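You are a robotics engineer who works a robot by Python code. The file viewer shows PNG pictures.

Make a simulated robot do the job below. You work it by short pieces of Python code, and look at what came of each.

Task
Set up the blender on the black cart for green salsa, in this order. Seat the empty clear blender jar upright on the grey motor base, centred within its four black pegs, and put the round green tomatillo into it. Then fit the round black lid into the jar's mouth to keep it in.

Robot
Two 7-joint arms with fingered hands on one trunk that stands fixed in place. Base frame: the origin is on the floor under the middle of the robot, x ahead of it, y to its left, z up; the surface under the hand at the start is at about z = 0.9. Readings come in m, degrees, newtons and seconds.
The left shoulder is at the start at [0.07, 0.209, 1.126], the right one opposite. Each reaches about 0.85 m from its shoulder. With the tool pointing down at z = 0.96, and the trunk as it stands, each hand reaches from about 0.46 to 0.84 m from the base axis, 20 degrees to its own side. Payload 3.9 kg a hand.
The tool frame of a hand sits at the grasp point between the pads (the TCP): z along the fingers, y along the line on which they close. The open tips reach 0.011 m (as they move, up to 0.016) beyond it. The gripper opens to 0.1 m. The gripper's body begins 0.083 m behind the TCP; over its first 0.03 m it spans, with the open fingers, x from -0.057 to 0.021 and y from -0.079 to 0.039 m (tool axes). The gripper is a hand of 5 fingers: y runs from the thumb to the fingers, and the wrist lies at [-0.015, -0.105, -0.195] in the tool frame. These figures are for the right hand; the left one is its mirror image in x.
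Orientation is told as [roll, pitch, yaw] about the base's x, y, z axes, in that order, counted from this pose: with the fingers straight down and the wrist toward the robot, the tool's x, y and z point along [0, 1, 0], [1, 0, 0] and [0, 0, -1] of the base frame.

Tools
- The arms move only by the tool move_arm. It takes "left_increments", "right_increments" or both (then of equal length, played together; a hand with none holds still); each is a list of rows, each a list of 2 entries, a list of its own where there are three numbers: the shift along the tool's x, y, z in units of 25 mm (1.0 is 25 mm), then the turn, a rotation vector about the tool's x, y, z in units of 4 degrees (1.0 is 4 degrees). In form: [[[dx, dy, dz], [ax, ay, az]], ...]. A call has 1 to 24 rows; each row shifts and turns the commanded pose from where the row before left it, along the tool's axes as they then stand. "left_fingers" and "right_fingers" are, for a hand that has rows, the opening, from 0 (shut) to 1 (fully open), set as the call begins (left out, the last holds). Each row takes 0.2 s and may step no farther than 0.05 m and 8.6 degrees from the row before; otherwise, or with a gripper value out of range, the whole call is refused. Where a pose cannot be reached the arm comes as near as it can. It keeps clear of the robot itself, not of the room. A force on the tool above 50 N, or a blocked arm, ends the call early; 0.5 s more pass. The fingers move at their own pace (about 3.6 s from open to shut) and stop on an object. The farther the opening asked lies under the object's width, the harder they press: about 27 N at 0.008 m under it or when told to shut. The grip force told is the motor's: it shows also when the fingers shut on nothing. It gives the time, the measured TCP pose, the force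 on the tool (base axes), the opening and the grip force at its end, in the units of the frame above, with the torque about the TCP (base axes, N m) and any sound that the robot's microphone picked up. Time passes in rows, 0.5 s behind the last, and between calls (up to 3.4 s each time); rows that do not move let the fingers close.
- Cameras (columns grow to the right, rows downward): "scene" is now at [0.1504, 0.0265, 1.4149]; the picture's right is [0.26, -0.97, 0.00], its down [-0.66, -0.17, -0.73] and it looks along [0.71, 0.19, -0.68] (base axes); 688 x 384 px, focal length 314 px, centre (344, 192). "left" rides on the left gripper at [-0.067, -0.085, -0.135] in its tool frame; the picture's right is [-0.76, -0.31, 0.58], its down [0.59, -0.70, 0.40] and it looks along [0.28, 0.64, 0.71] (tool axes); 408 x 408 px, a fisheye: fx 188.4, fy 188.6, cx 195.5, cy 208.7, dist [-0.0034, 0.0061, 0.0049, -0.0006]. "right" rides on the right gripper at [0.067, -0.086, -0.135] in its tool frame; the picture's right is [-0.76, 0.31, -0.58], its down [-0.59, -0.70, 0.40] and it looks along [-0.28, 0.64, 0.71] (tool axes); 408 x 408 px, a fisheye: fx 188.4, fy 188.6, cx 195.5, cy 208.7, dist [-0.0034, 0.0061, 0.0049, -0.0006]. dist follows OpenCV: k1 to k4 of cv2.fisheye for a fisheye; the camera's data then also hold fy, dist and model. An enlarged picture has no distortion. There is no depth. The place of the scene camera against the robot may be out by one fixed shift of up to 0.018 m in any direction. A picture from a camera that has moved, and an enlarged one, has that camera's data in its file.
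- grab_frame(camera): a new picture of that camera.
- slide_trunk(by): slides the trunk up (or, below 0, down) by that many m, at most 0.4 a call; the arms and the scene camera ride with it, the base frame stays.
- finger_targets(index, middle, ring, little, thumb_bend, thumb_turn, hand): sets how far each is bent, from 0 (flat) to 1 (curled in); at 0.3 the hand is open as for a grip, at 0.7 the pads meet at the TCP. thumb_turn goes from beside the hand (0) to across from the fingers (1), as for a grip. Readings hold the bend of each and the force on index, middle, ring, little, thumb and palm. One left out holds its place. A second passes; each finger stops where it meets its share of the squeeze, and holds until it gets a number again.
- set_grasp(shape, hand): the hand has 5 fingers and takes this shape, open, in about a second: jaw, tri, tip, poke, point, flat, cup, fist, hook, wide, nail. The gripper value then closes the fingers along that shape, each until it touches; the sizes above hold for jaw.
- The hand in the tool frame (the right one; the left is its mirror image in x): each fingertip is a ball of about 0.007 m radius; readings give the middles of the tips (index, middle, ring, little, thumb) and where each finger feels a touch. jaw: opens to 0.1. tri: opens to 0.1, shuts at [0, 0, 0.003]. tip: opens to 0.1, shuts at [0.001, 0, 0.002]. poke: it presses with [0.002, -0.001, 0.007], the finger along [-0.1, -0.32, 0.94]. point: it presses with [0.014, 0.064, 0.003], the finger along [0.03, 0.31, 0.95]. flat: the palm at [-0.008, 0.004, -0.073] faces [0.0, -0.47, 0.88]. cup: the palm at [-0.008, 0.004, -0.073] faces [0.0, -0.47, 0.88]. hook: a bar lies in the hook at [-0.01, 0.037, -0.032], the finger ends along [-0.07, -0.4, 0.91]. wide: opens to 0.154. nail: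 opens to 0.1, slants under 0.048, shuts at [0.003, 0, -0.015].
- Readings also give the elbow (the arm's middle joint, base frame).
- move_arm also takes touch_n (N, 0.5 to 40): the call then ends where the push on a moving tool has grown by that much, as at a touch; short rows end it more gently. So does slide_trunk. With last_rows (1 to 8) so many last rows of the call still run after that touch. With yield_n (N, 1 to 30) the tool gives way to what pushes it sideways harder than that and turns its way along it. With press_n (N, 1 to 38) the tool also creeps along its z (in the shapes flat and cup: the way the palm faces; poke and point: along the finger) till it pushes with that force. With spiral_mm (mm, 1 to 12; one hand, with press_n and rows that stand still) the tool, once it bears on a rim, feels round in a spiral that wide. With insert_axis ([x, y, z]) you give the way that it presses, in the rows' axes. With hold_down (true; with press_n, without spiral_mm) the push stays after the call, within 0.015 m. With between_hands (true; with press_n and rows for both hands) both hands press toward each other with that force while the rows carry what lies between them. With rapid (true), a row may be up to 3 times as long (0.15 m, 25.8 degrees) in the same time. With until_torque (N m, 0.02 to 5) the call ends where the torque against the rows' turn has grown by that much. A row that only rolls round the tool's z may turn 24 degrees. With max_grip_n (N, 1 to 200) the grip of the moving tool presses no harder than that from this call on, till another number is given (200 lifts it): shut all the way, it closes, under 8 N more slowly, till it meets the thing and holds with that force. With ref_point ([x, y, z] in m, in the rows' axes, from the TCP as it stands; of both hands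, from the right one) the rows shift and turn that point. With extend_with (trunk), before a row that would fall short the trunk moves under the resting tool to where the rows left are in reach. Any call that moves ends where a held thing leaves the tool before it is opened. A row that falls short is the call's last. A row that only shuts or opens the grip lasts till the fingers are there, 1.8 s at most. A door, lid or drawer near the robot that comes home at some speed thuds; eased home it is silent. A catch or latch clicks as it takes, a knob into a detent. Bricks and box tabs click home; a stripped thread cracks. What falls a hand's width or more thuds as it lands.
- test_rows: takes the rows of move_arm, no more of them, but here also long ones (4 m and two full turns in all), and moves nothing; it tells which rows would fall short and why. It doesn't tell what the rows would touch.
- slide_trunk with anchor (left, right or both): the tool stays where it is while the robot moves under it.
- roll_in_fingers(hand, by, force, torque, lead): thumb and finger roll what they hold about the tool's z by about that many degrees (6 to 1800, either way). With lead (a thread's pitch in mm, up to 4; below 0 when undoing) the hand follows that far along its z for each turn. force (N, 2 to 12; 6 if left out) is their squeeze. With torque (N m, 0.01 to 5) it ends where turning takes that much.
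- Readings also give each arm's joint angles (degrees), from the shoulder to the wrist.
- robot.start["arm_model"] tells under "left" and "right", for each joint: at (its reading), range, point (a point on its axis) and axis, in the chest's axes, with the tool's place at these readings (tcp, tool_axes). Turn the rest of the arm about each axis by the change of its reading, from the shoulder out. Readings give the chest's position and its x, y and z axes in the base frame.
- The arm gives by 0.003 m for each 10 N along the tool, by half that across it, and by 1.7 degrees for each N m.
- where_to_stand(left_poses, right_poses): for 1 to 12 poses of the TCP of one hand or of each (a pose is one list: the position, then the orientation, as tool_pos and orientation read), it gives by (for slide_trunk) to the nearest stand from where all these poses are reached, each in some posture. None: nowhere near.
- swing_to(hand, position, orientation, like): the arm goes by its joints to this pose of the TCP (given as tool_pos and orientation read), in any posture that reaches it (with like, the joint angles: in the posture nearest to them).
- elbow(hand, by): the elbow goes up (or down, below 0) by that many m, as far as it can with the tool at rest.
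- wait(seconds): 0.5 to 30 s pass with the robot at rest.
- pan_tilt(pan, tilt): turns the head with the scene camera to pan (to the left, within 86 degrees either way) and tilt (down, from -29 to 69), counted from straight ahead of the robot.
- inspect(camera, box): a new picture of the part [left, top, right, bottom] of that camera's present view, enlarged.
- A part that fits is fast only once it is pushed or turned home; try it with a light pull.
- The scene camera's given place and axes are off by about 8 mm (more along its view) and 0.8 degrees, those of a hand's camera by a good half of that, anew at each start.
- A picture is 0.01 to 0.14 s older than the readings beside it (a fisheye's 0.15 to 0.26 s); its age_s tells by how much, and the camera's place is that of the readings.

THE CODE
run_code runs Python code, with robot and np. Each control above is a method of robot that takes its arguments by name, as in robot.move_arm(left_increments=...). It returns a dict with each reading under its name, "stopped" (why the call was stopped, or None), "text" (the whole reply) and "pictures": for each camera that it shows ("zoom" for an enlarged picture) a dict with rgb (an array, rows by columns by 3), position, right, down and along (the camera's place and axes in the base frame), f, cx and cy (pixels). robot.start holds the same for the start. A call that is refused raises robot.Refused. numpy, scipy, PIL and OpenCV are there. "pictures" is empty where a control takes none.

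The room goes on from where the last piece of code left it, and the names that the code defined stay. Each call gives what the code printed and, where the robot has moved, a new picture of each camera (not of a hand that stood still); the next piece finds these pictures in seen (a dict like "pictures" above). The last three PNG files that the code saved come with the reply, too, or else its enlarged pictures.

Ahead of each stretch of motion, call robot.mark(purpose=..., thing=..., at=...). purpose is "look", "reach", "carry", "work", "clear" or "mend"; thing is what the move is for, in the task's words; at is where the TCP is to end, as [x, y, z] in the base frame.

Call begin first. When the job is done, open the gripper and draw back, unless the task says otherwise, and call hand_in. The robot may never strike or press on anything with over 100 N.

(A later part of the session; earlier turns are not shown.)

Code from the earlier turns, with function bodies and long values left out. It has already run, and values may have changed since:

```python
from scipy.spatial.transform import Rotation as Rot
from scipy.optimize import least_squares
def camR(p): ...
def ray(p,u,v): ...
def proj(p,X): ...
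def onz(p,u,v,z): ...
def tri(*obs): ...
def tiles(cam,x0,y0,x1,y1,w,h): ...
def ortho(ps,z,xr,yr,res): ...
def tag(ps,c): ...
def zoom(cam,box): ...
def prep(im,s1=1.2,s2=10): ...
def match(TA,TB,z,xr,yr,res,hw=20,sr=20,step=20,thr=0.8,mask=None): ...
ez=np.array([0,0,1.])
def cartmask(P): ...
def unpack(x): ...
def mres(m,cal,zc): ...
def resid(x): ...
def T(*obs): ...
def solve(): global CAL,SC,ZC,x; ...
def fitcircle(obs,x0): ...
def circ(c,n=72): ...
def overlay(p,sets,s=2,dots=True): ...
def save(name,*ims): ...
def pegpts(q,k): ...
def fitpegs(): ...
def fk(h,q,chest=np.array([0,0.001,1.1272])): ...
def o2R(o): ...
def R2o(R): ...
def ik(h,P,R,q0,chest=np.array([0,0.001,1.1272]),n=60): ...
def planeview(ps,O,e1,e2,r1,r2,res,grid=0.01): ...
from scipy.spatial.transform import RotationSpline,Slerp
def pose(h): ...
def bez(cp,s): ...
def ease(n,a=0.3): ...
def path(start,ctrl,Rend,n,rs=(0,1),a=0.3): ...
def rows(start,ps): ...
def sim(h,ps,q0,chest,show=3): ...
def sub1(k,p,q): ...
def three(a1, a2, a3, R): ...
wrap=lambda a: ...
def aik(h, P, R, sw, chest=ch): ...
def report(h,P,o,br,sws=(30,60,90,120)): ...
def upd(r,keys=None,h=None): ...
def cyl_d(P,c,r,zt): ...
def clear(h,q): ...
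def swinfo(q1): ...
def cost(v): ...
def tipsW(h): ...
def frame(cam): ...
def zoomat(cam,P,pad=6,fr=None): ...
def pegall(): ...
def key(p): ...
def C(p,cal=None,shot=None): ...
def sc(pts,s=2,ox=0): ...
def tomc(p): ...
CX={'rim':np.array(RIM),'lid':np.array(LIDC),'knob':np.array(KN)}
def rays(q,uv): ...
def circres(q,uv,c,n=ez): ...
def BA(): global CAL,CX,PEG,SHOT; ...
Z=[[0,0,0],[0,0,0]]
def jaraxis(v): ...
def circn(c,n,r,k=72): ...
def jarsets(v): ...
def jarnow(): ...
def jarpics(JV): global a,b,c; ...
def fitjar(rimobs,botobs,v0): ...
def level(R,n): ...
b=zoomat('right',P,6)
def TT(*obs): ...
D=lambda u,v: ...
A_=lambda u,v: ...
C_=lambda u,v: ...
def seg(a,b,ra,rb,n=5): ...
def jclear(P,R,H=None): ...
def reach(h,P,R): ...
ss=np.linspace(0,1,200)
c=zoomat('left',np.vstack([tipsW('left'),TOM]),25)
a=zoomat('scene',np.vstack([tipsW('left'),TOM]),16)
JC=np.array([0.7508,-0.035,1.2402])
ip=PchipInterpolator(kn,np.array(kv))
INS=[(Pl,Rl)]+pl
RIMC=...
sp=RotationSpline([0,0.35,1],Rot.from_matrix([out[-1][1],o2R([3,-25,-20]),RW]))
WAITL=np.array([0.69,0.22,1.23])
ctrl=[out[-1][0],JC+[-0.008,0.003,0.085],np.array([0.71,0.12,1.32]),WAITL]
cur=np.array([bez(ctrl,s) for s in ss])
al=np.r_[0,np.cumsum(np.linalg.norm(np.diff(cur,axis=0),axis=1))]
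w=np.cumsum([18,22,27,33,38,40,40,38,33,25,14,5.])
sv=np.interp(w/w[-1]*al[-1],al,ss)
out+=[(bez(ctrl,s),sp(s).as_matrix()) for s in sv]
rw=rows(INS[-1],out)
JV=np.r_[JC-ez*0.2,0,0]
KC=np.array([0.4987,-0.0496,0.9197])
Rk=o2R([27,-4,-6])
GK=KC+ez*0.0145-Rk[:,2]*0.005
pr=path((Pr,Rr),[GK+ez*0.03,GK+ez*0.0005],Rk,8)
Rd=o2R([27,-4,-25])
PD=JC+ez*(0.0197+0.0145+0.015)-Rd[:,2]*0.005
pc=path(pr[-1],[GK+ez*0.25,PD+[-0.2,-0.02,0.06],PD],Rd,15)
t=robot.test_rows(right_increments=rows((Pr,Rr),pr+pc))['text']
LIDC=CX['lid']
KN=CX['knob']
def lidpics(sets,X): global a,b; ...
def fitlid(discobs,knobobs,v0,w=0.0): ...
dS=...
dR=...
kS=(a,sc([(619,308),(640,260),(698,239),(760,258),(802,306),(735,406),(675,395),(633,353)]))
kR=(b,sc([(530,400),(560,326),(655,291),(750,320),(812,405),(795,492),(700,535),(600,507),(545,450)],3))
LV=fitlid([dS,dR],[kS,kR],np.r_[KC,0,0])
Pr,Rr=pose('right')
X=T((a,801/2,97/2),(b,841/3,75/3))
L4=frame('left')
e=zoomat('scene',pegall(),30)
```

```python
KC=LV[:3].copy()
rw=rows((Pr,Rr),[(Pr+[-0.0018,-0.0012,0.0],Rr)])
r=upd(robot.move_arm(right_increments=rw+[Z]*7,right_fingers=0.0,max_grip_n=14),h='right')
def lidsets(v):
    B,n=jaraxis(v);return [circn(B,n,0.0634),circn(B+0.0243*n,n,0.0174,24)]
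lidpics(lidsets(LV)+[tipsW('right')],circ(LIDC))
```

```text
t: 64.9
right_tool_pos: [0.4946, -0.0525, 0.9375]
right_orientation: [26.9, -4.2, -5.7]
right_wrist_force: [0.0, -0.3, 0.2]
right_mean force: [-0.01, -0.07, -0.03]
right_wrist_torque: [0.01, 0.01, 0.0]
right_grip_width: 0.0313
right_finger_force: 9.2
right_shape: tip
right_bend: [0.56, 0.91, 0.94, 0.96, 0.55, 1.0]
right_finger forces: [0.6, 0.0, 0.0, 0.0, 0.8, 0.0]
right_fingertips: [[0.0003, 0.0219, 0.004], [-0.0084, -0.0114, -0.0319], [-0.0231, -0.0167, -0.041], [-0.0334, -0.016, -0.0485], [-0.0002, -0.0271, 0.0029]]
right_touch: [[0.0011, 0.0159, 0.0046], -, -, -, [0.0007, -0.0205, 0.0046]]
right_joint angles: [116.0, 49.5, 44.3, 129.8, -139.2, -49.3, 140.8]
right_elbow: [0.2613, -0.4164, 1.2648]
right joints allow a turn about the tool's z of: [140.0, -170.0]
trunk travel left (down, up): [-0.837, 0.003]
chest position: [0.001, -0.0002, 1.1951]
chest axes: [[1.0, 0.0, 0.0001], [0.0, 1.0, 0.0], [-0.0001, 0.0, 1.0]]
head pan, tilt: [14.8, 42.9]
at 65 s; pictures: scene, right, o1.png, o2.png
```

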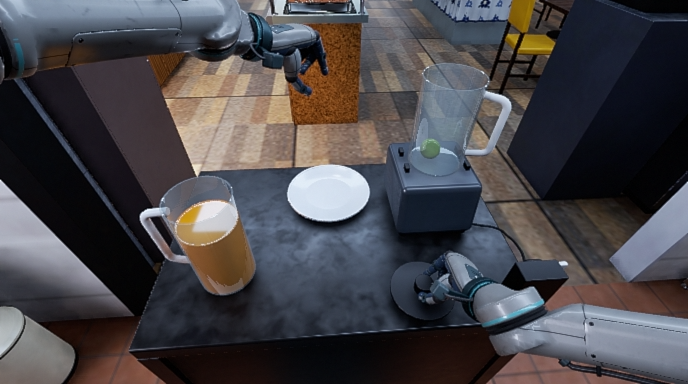

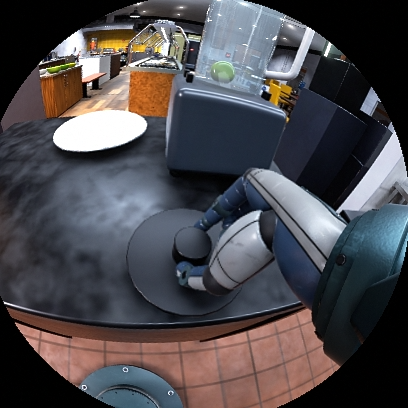

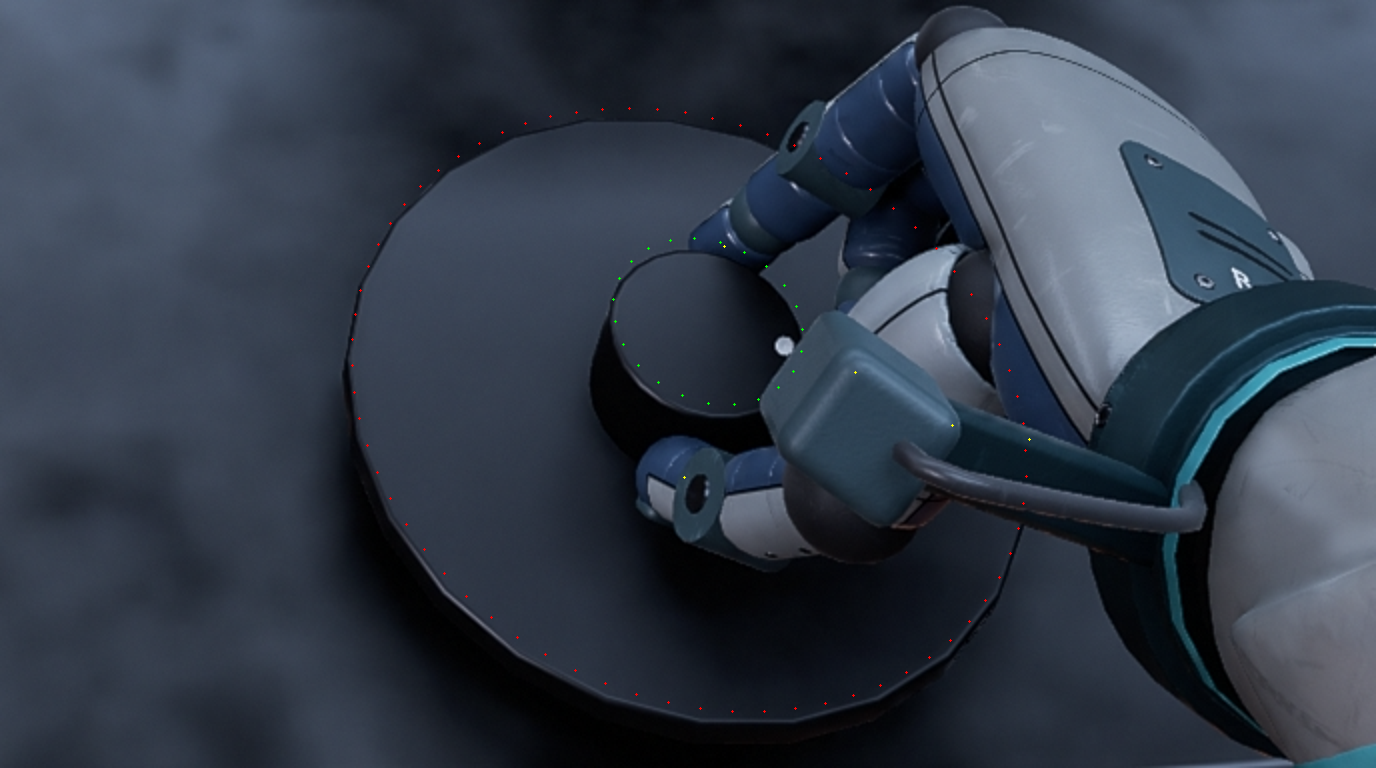

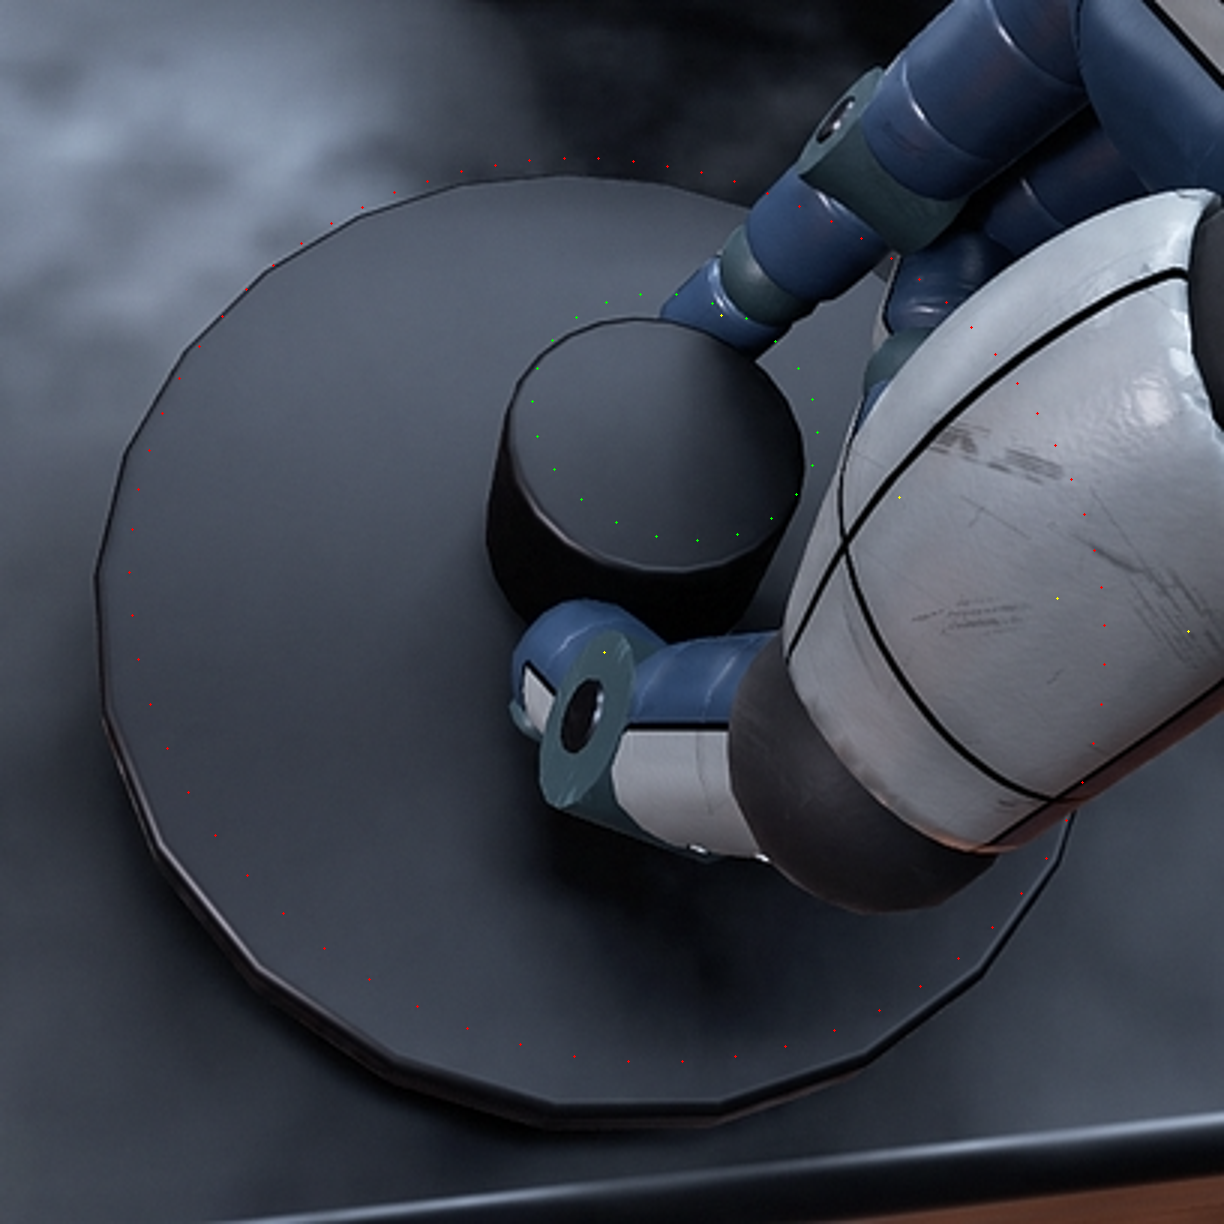

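```python
r=upd(robot.wait(seconds=0.8),h='right')
lidpics(lidsets(LV)+[tipsW('right')],circ(LIDC))
```

```text
t: 65.7
right_tool_pos: [0.4947, -0.0526, 0.9376]
right_orientation: [26.9, -4.2, -5.7]
right_wrist_force: [-0.9, -0.4, 0.2]
right_mean force: [0.0, -0.1, -0.03]
right_wrist_torque: [0.0, 0.05, -0.01]
right_grip_width: 0.028
right_finger_force: 7.6
right_shape: tip
right_bend: [0.58, 0.97, 0.98, 1.0, 0.56, 1.0]
right_finger forces: [7.6, 0.0, 0.1, 0.0, 7.7, 0.0]
right_fingertips: [[0.0009, 0.0197, 0.0038], [-0.0088, -0.0144, -0.041], [-0.0237, -0.0188, -0.0483], [-0.0323, -0.0179, -0.0584], [0.0002, -0.0259, 0.0029]]
right_touch: [[0.0017, 0.0155, 0.0039], -, -, -, [0.001, -0.0209, 0.0037]]
right_joint angles: [116.0, 49.5, 44.2, 129.8, -139.1, -49.3, 140.8]
right_elbow: [0.2613, -0.4164, 1.2648]
trunk travel left (down, up): [-0.837, 0.003]
chest position: [0.0011, -0.0002, 1.1951]
chest axes: [[1.0, 0.0, 0.0], [0.0, 1.0, 0.0], [0.0, 0.0, 1.0]]
head pan, tilt: [14.8, 42.9]
at 66 s; pictures: scene, right, o1.png, o2.png
```

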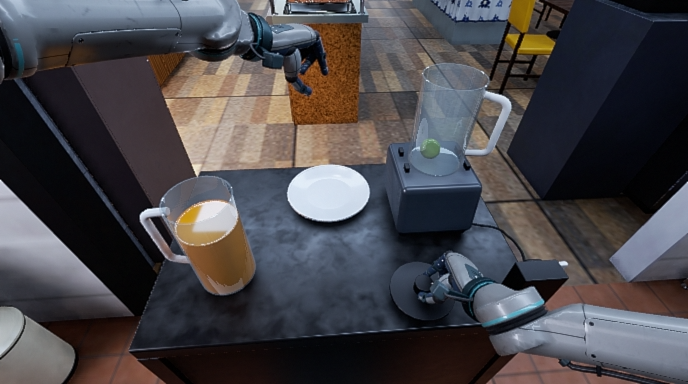

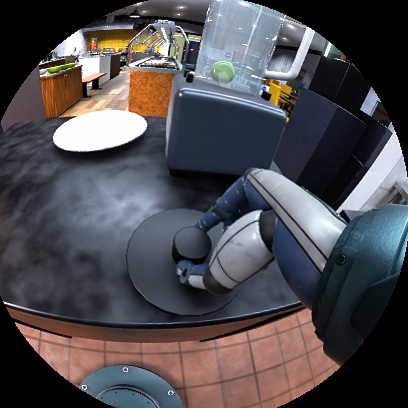

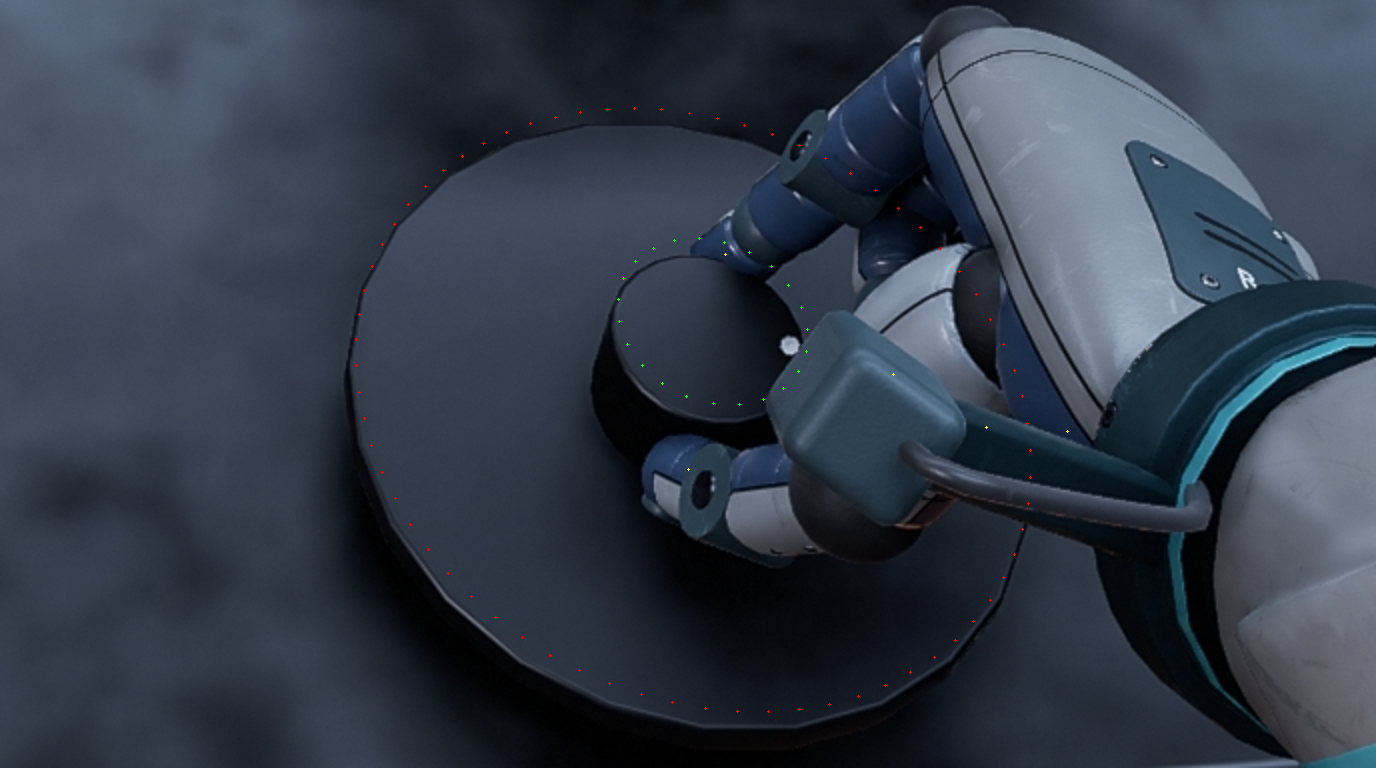

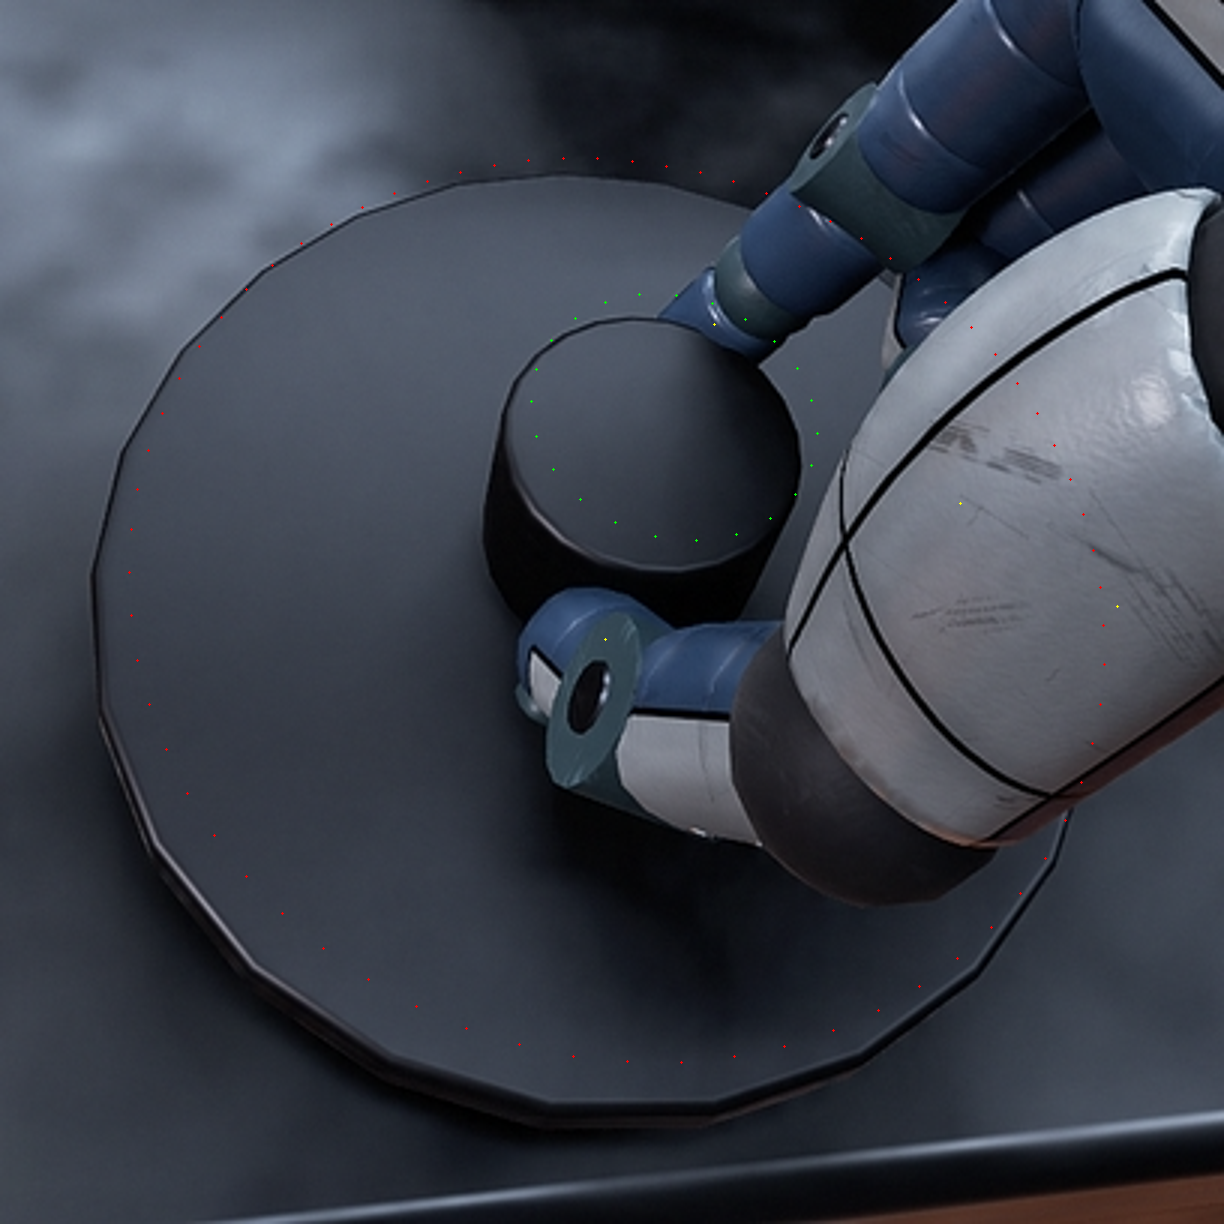

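```python
dR=(b,sc([(94,577),(121,456),(181,352),(261,272),(356,216),(459,183),(563,174),(665,183),(103,710),(155,843),(254,967),(390,1055),(548,1102),(710,1102),(857,1052),(976,971),(1053,863)],3))
kR=(b,sc([(503,425),(540,350),(640,317),(740,350),(797,435),(780,523),(680,569),(575,541),(518,480)],3))
LV=fitlid([dR],[kR],LV,0.1)
Pr,Rr=pose('right');tw=Pr+np.array([[0.0017,0.0155,0.0039],[0.001,-0.0209,0.0037]])@Rr.T
u=tw[0]-tw[1];offs=np.cross(u,LV[:3]-tw[1])[2]/np.linalg.norm(u);print(tw,'offset',offs)
Lt=Rr.T@(LV[:3]-Pr);Ln=Rr.T@ez
def lidnow():
    P,R=pose('right');n=R@Ln;return np.r_[P+R@Lt,n[:2]/n[2]]
if abs(offs)<0.0035:
    robot.mark(purpose='carry',thing='round black lid',at=(JC+ez*0.026).round(3).tolist())
    r=upd(robot.move_arm(right_increments=rows((Pr,Rr),path((Pr,Rr),[Pr+ez*0.035],Rr,4))),h='right')
    LV=lidnow();lidpics(lidsets(LV)+[tipsW('right')],lidsets(LV)[0])
```

```text
disc [ 0.4904 -0.0478  0.9193] axis [0.0034 0.0011 1.    ] tilt 0.2 rms 0.0002
[[ 0.5106 -0.0509  0.936 ]
 [ 0.4744 -0.048   0.9332]] offset 0.0014930369473731384
t: 66.9
right_tool_pos: [0.4954, -0.0526, 0.9738]
right_orientation: [26.9, -4.2, -5.7]
right_wrist_force: [-0.6, -0.8, -0.1]
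right_wrist_torque: [0.0, 0.0, -0.01]
right_grip_width: 0.03
right_finger_force: 14.0
right_shape: tip
right_bend: [0.6, 1.0, 1.0, 1.0, 0.55, 1.0]
right_finger forces: [12.6, 0.0, 0.0, 0.1, 13.0, 0.1]
right_fingertips: [[-0.0001, 0.0183, 0.0038], [-0.0083, -0.0148, -0.0495], [-0.0234, -0.0192, -0.0556], [-0.0322, -0.0169, -0.0631], [0.0002, -0.0259, 0.0029]]
right_touch: [[0.0014, 0.0157, 0.0038], -, -, -, [0.0008, -0.0205, 0.0026]]
right_joint angles: [122.9, 50.6, 44.1, 131.7, -130.8, -48.9, 136.2]
right_elbow: [0.2509, -0.4161, 1.2884]
right joints allow a turn about the tool's z of: [140.0, -170.0]
trunk travel left (down, up): [-0.837, 0.003]
chest position: [0.0011, -0.0002, 1.1951]
chest axes: [[1.0, 0.0, 0.0], [0.0, 1.0, 0.0], [0.0, 0.0, 1.0]]
head pan, tilt: [14.8, 42.9]
at 67 s; pictures: scene, right, o1.png, o2.png
```

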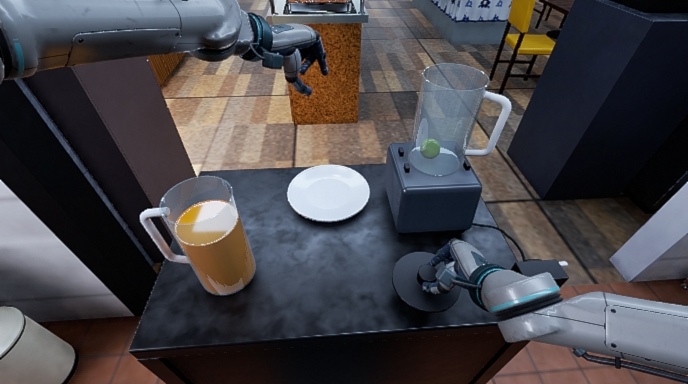

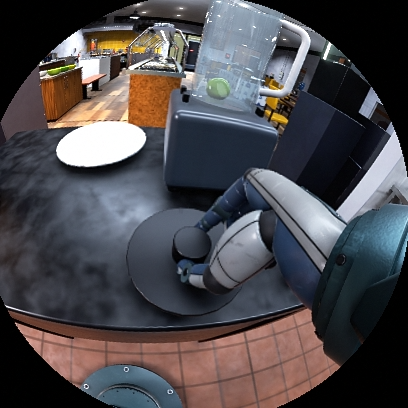

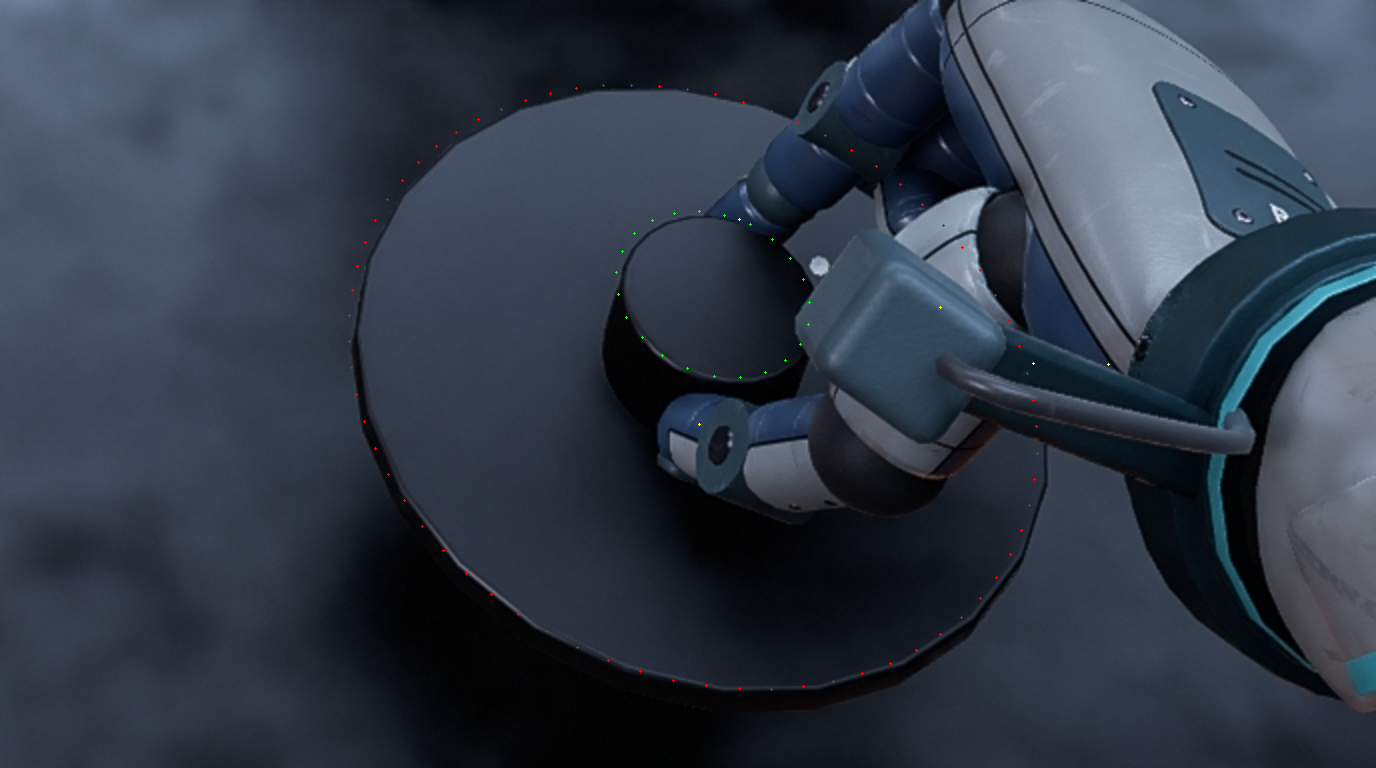

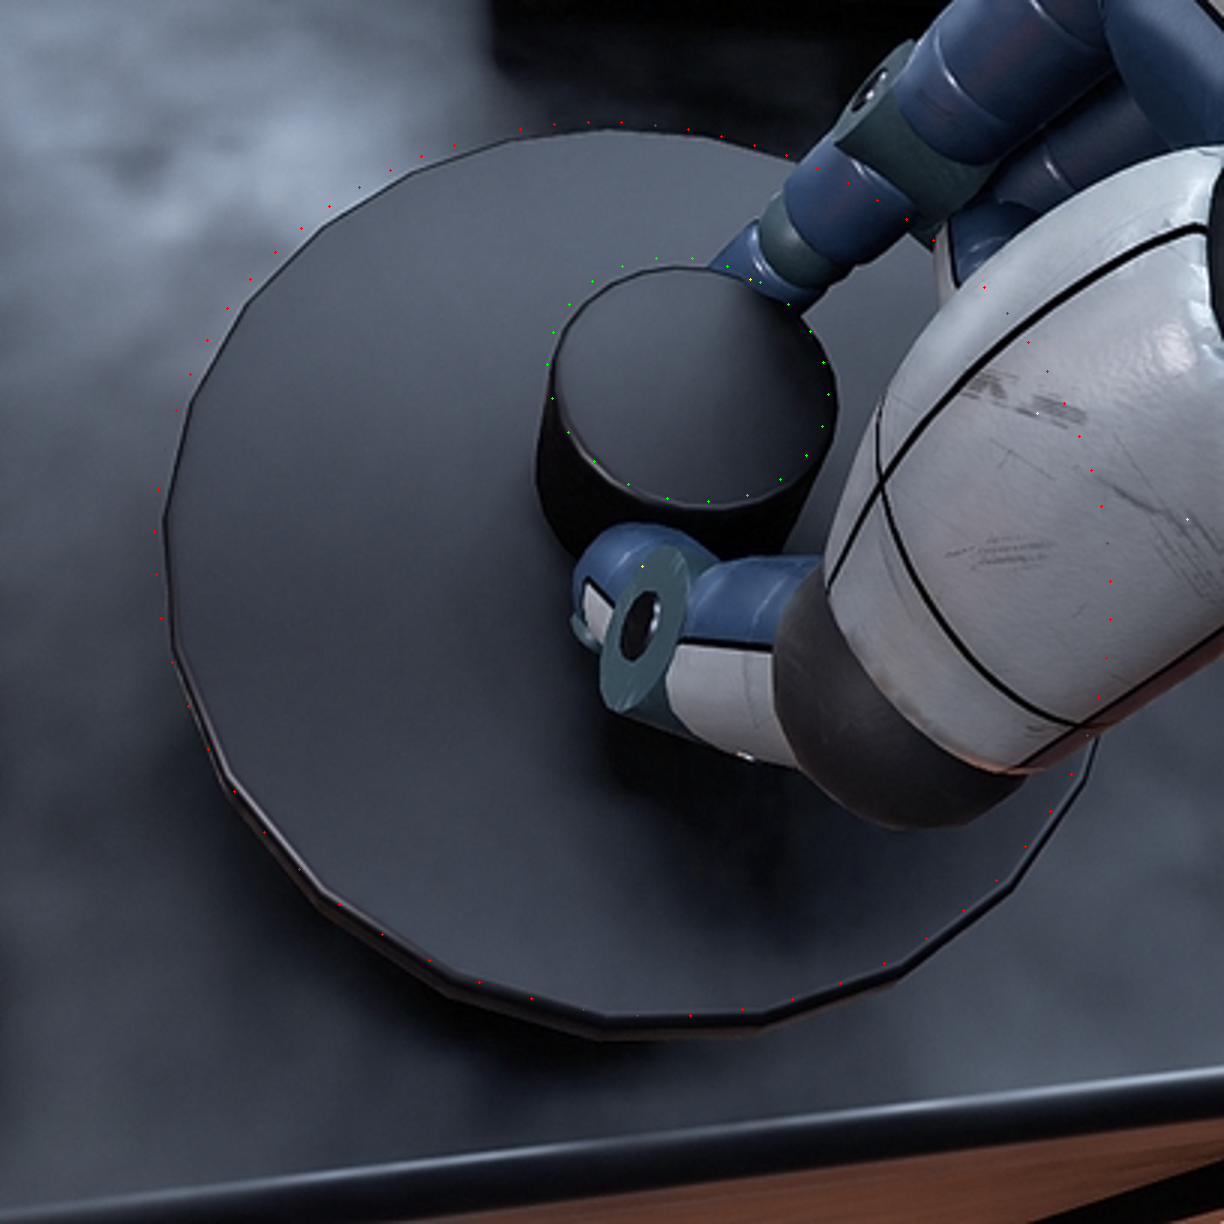

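```python
dR=(b,sc([(165,521),(189,406),(245,306),(322,228),(413,173),(512,141),(612,128),(711,136),(173,646),(224,774),(319,890),(449,972),(600,1014),(757,1013),(896,964),(1010,887),(1084,782)],3))
kR=(b,sc([(556,375),(590,300),(685,266),(785,300),(838,395),(815,465),(725,507),(625,481),(570,425)],3))
dS=(a,sc([(357,337),(368,261),(402,193),(454,143),(519,108),(593,90),(671,90),(751,104),(369,417),(405,497),(461,569),(536,628),(626,670),(721,689),(815,688),(898,665),(968,621),(1018,561),(1045,489)]))
LV=fitlid([dR,dS],[kR],LV)
Pr,Rr=pose('right');B,n=jaraxis(LV);Lt=Rr.T@(B-Pr);Ln=Rr.T@n
Rd=Rot.from_euler('z',-19,degrees=True).as_matrix()@level(Rr,n);PD=JC+ez*0.033-Rd@Lt;print(R2o(Rd),PD,reach('right',PD,Rd))
ctrl=[Pr,Pr+ez*0.24,PD+[-0.17,-0.01,0.055],PD]
sp=Slerp([0,1],Rot.from_matrix([Rr,Rd]))
cur=np.array([bez(ctrl,s) for s in ss]);al=np.r_[0,np.cumsum(np.linalg.norm(np.diff(cur,axis=0),axis=1))]
sv=np.interp(ease(20,0.35)*al[-1],al,ss);pr=[(bez(ctrl,s),sp(min(s,1)).as_matrix()) for s in sv]
cl=[float(cyl_d((P+R@Lt-ez*0.02)[None],JC,0.061+0.064,1.24)[0].round(3)) for P,R in pr];print(cl)
rw=rows((Pr,Rr),pr);t=robot.test_rows(right_increments=rw)['text'];print(t)
assert t.startswith('every') and min(cl)>0.01
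r=upd(robot.move_arm(right_increments=rw),h='right')
def toppics():
    global a,b,c
    S=lidsets(LV)+[circ(RIMC)];X=np.vstack(S)
    a=zoomat('scene',X,6);b=zoomat('right',X,8);c=zoomat('left',X,6)
    save('o1.png',overlay(a,S));save('o2.png',overlay(b,S,3));save('o3.png',overlay(c,S,3))
LV=lidnow();print(LV);toppics()
```

```text
disc [ 0.4907 -0.0492  0.9554] axis [-0.0013  0.0144  0.9999] tilt 0.83 rms 0.00025
[ 27.7166  -4.043  -24.7587] [ 0.7541 -0.04    1.2916] 0.6042925748350471
[0.135, 0.135, 0.135, 0.134, 0.132, 0.129, 0.123, 0.114, 0.103, 0.088, 0.068, 0.043, 0.017, 0.023, 0.026, 0.023, 0.019, 0.016, 0.014, 0.013]
every row is in reach
right fingertips at the last pose, as now bent (base frame): [[0.772, -0.048, 1.288], [0.726, -0.061, 1.329], [0.716, -0.075, 1.328], [0.713, -0.086, 1.33], [0.732, -0.03, 1.286]]
t: 71.3
right_tool_pos: [0.7555, -0.0409, 1.2915]
right_orientation: [27.6, -4.0, -24.9]
right_wrist_force: [0.2, -0.1, -0.8]
right_wrist_torque: [-0.01, 0.02, -0.02]
right_grip_width: 0.03
right_finger_force: 14.0
right_shape: tip
right_bend: [0.6, 1.0, 1.0, 1.0, 0.55, 1.0]
right_finger forces: [12.6, 0.0, 0.0, 0.0, 13.0, 0.0]
right_fingertips: [[-0.0001, 0.0183, 0.0038], [-0.0083, -0.0148, -0.0495], [-0.0234, -0.0192, -0.0556], [-0.0322, -0.0169, -0.0631], [0.0002, -0.0259, 0.0029]]
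right_touch: [[0.0013, 0.0151, 0.0038], -, -, -, [0.0014, -0.0213, 0.0031]]
right_joint angles: [126.7, 8.5, 60.5, 42.8, -51.7, -68.8, 85.4]
right_elbow: [0.3064, -0.2252, 1.3557]
right joints allow a turn about the tool's z of: [10.0, -70.0]
trunk travel left (down, up): [-0.837, 0.003]
chest position: [0.0012, -0.0002, 1.1953]
chest axes: [[1.0, 0.0, -0.0001], [0.0, 1.0, 0.0], [0.0001, 0.0, 1.0]]
head pan, tilt: [14.8, 42.9]
[ 0.7522 -0.0359  1.2731  0.0015  0.0015]
at 71 s; pictures: scene, right, o1.png, o2.png, o3.png
```

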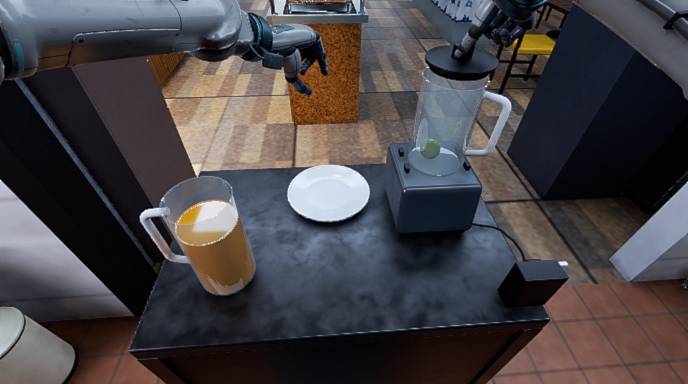

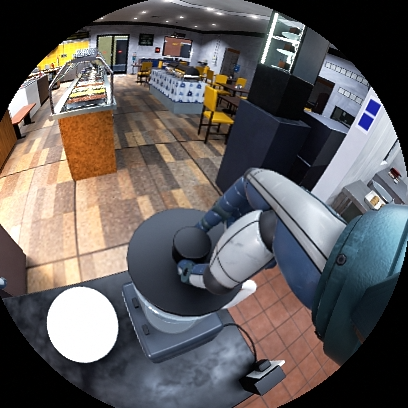

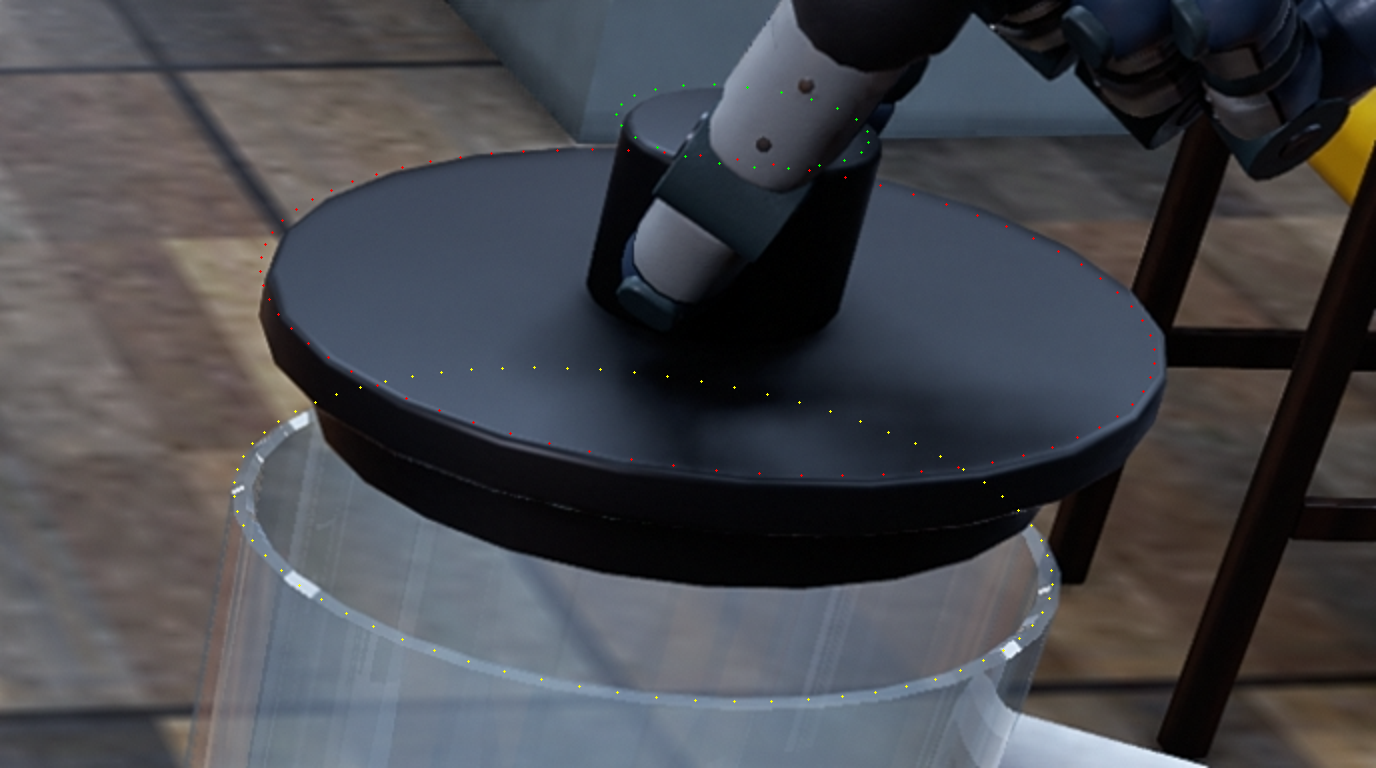

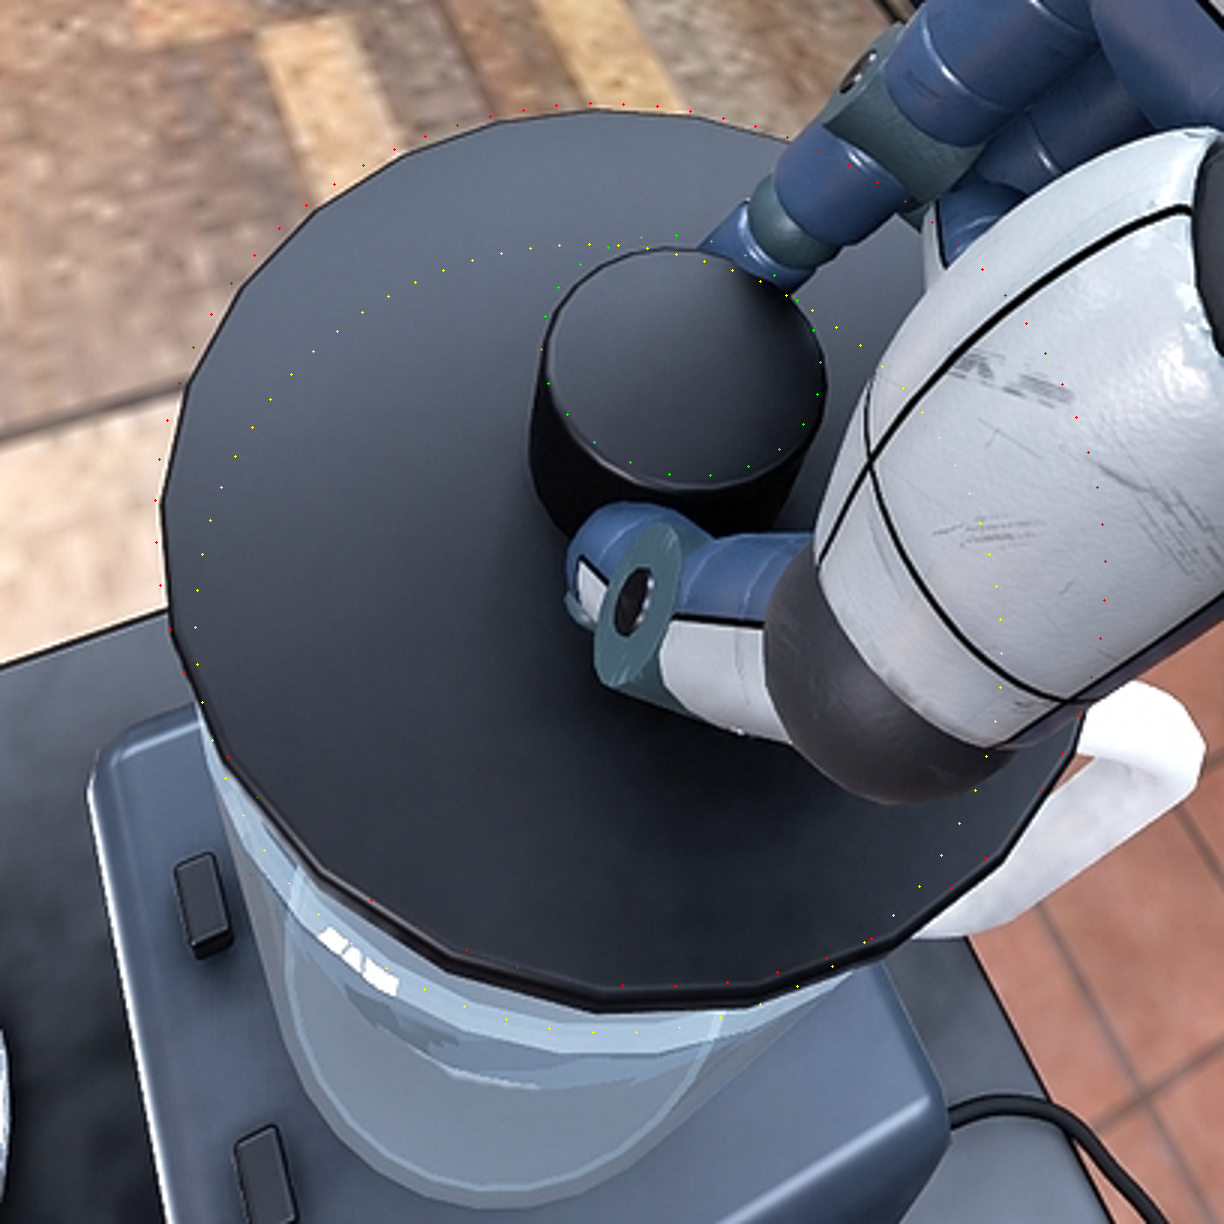

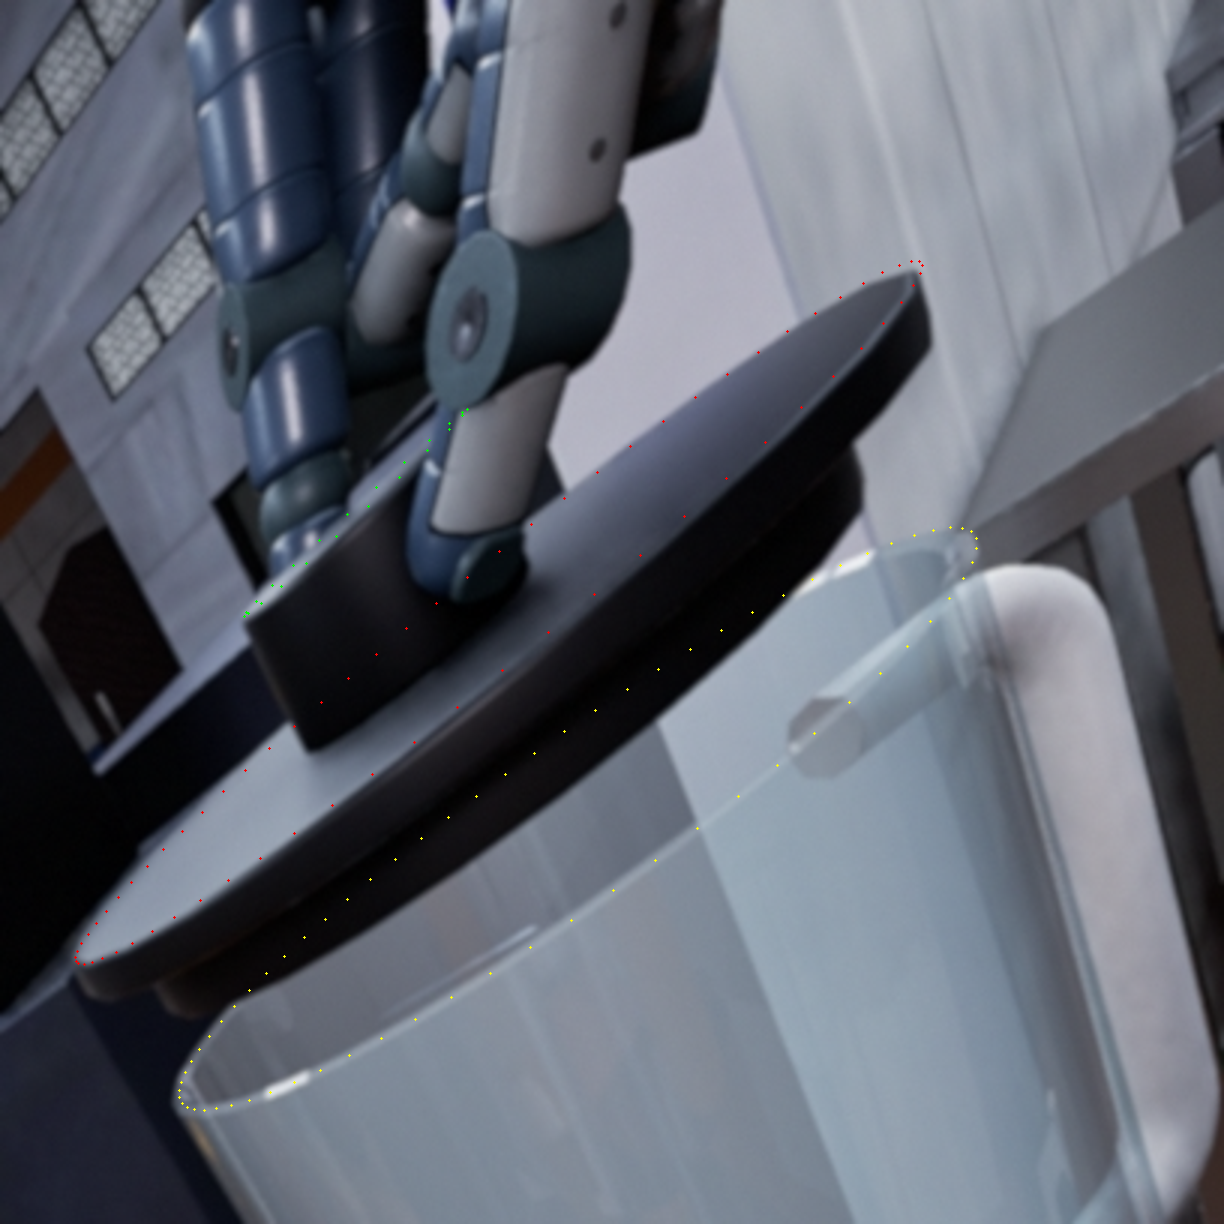

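```python
dS=(a,sc([(268,283),(285,230),(325,197),(390,170),(470,154),(570,147),(930,195),(1030,228),(1100,262),(1145,305),(1166,352),(1150,405),(1085,447),(985,472),(865,484),(740,481),(610,465),(495,439),(395,401),(325,362),(283,323)]))
dR=(b,sc([(162,503),(185,385),(241,287),(316,210),(405,155),(502,122),(602,109),(701,117),(171,628),(221,752),(316,866),(443,948),(592,989),(749,986),(885,939),(997,861),(1070,760)],3))
kR=(b,sc([(547,355),(582,280),(675,246),(775,280),(828,375),(805,445),(715,485),(617,460),(562,403)],3))
dL=(c,sc([(76,962),(100,905),(200,805),(290,720),(560,500),(700,397),(830,303),(916,268),(905,305),(800,420),(650,560),(450,722),(300,838),(150,940)],3))
LV=fitlid([dS,dR,dL],[kR],LV)
rS=(a,sc([(231,497),(250,445),(305,410),(245,545),(290,590),(370,632),(480,670),(600,697),(740,710),(860,703),(960,682),(1020,655),(1055,610),(1060,570),(1040,530)]))
rL=(c,sc([(174,1095),(195,1045),(232,1004),(200,1116),(300,1088),(450,1007),(600,905),(780,768),(950,600),(980,545),(950,527),(870,550)],3))
rR=(b,sc([(220,790),(260,870),(330,957),(400,1003),(500,1040),(600,1053),(700,1043),(780,1015),(845,977)],3))
rc,e=fitcircle([rS,rL,rR],RIMC);print(rc,e)
f=lambda c_:np.concatenate([circres(C(p),uv,c_) for p,uv in (rS,rL,rR)]);s=least_squares(f,RIMC,x_scale=0.01);print(s.x,np.sqrt(np.mean(s.fun**2)));RC=s.x
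B,n=jaraxis(LV)
pS_=(a,sc([(323,440),(360,478),(420,515),(510,550),(600,571),(700,586),(800,589),(900,578),(980,555),(1030,522)]));pL_=(c,sc([(162,1008),(190,1018),(300,975),(450,880),(660,722),(790,598),(860,510)],3))
s=least_squares(lambda v:np.concatenate([circres(C(p),uv,np.r_[B-n*v[0],v[1]],n) for p,uv in (pS_,pL_)]),[0.019,0.055],x_scale=0.01);print('plug depth,radius',s.x,np.abs(s.fun).max())
print('plug bottom - rim',B-n*s.x[0]-RC[:3])
```

```text
disc [ 0.7514 -0.0368  1.273 ] axis [-0.0137  0.0076  0.9999] tilt 0.9 rms 0.00048
[ 0.7511 -0.035   1.24    0.0623] 0.002317078448819662
[ 0.7503 -0.035   1.24    0.0618] 0.0005405365664357526
plug depth,radius [0.0181 0.055 ] 0.0016396932638487903
plug bottom - rim [ 0.0013 -0.0019  0.0149]
at 71 s; pictures: none, as the robot has not moved
```

```python
Pr,Rr=pose('right');Lt=Rr.T@(B-Pr);Ln=Rr.T@n;Rd=level(Rr,n);sp=Slerp([0,1],Rot.from_matrix([Rr,Rd]))
pr=[]
for k,hh in enumerate([0.030,0.026,0.022,0.018,0.014,0.011,0.009,0.007,0.0055,0.004,0.0025,0.001]):
    s_=min(1,(k+1)/3);R=sp(s_).as_matrix();Bk=B*(1-s_)+RC[:3]*s_;Bk[2]=RC[2]+hh;pr.append((Bk-R@Lt,R))
r=upd(robot.move_arm(right_increments=rows((Pr,Rr),pr),touch_n=6),h='right')
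LV=lidnow();print(LV);toppics()
```

```text
t: 74.2
right_tool_pos: [0.7531, -0.0395, 1.2655]
right_orientation: [28.1, -3.2, -25.1]
right_wrist_force: [-0.6, 0.2, -0.1]
right_wrist_torque: [-0.01, 0.01, 0.03]
right_grip_width: 0.0299
right_finger_force: 14.3
right_shape: tip
right_bend: [0.59, 1.0, 1.0, 1.0, 0.55, 1.0]
right_finger forces: [13.3, 0.0, 0.1, 0.0, 13.2, 0.0]
right_fingertips: [[-0.0001, 0.0195, 0.0042], [-0.0083, -0.0148, -0.0495], [-0.0234, -0.0192, -0.0556], [-0.0322, -0.0169, -0.0631], [0.0002, -0.0259, 0.0029]]
right_touch: [[0.0003, 0.0149, 0.0031], -, -, -, [0.0007, -0.02, 0.0029]]
right_joint angles: [125.8, 10.8, 60.5, 48.1, -55.2, -66.0, 88.5]
right_elbow: [0.3095, -0.2383, 1.3515]
right joints allow a turn about the tool's z of: [20.0, -80.0]
trunk travel left (down, up): [-0.837, 0.003]
chest position: [0.001, -0.0002, 1.1948]
chest axes: [[1.0, 0.0, 0.0001], [0.0, 1.0, 0.0], [-0.0001, 0.0, 1.0]]
head pan, tilt: [14.8, 42.9]
stopped in row 12 (right hand): the force on the tool changed by as much as was asked; the commanded pose now lies on the row's line, as far along as the tool got
[ 0.7488 -0.0351  1.2471 -0.0047 -0.0062]
at 74 s; pictures: scene, right, o1.png, o2.png, o3.png
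```

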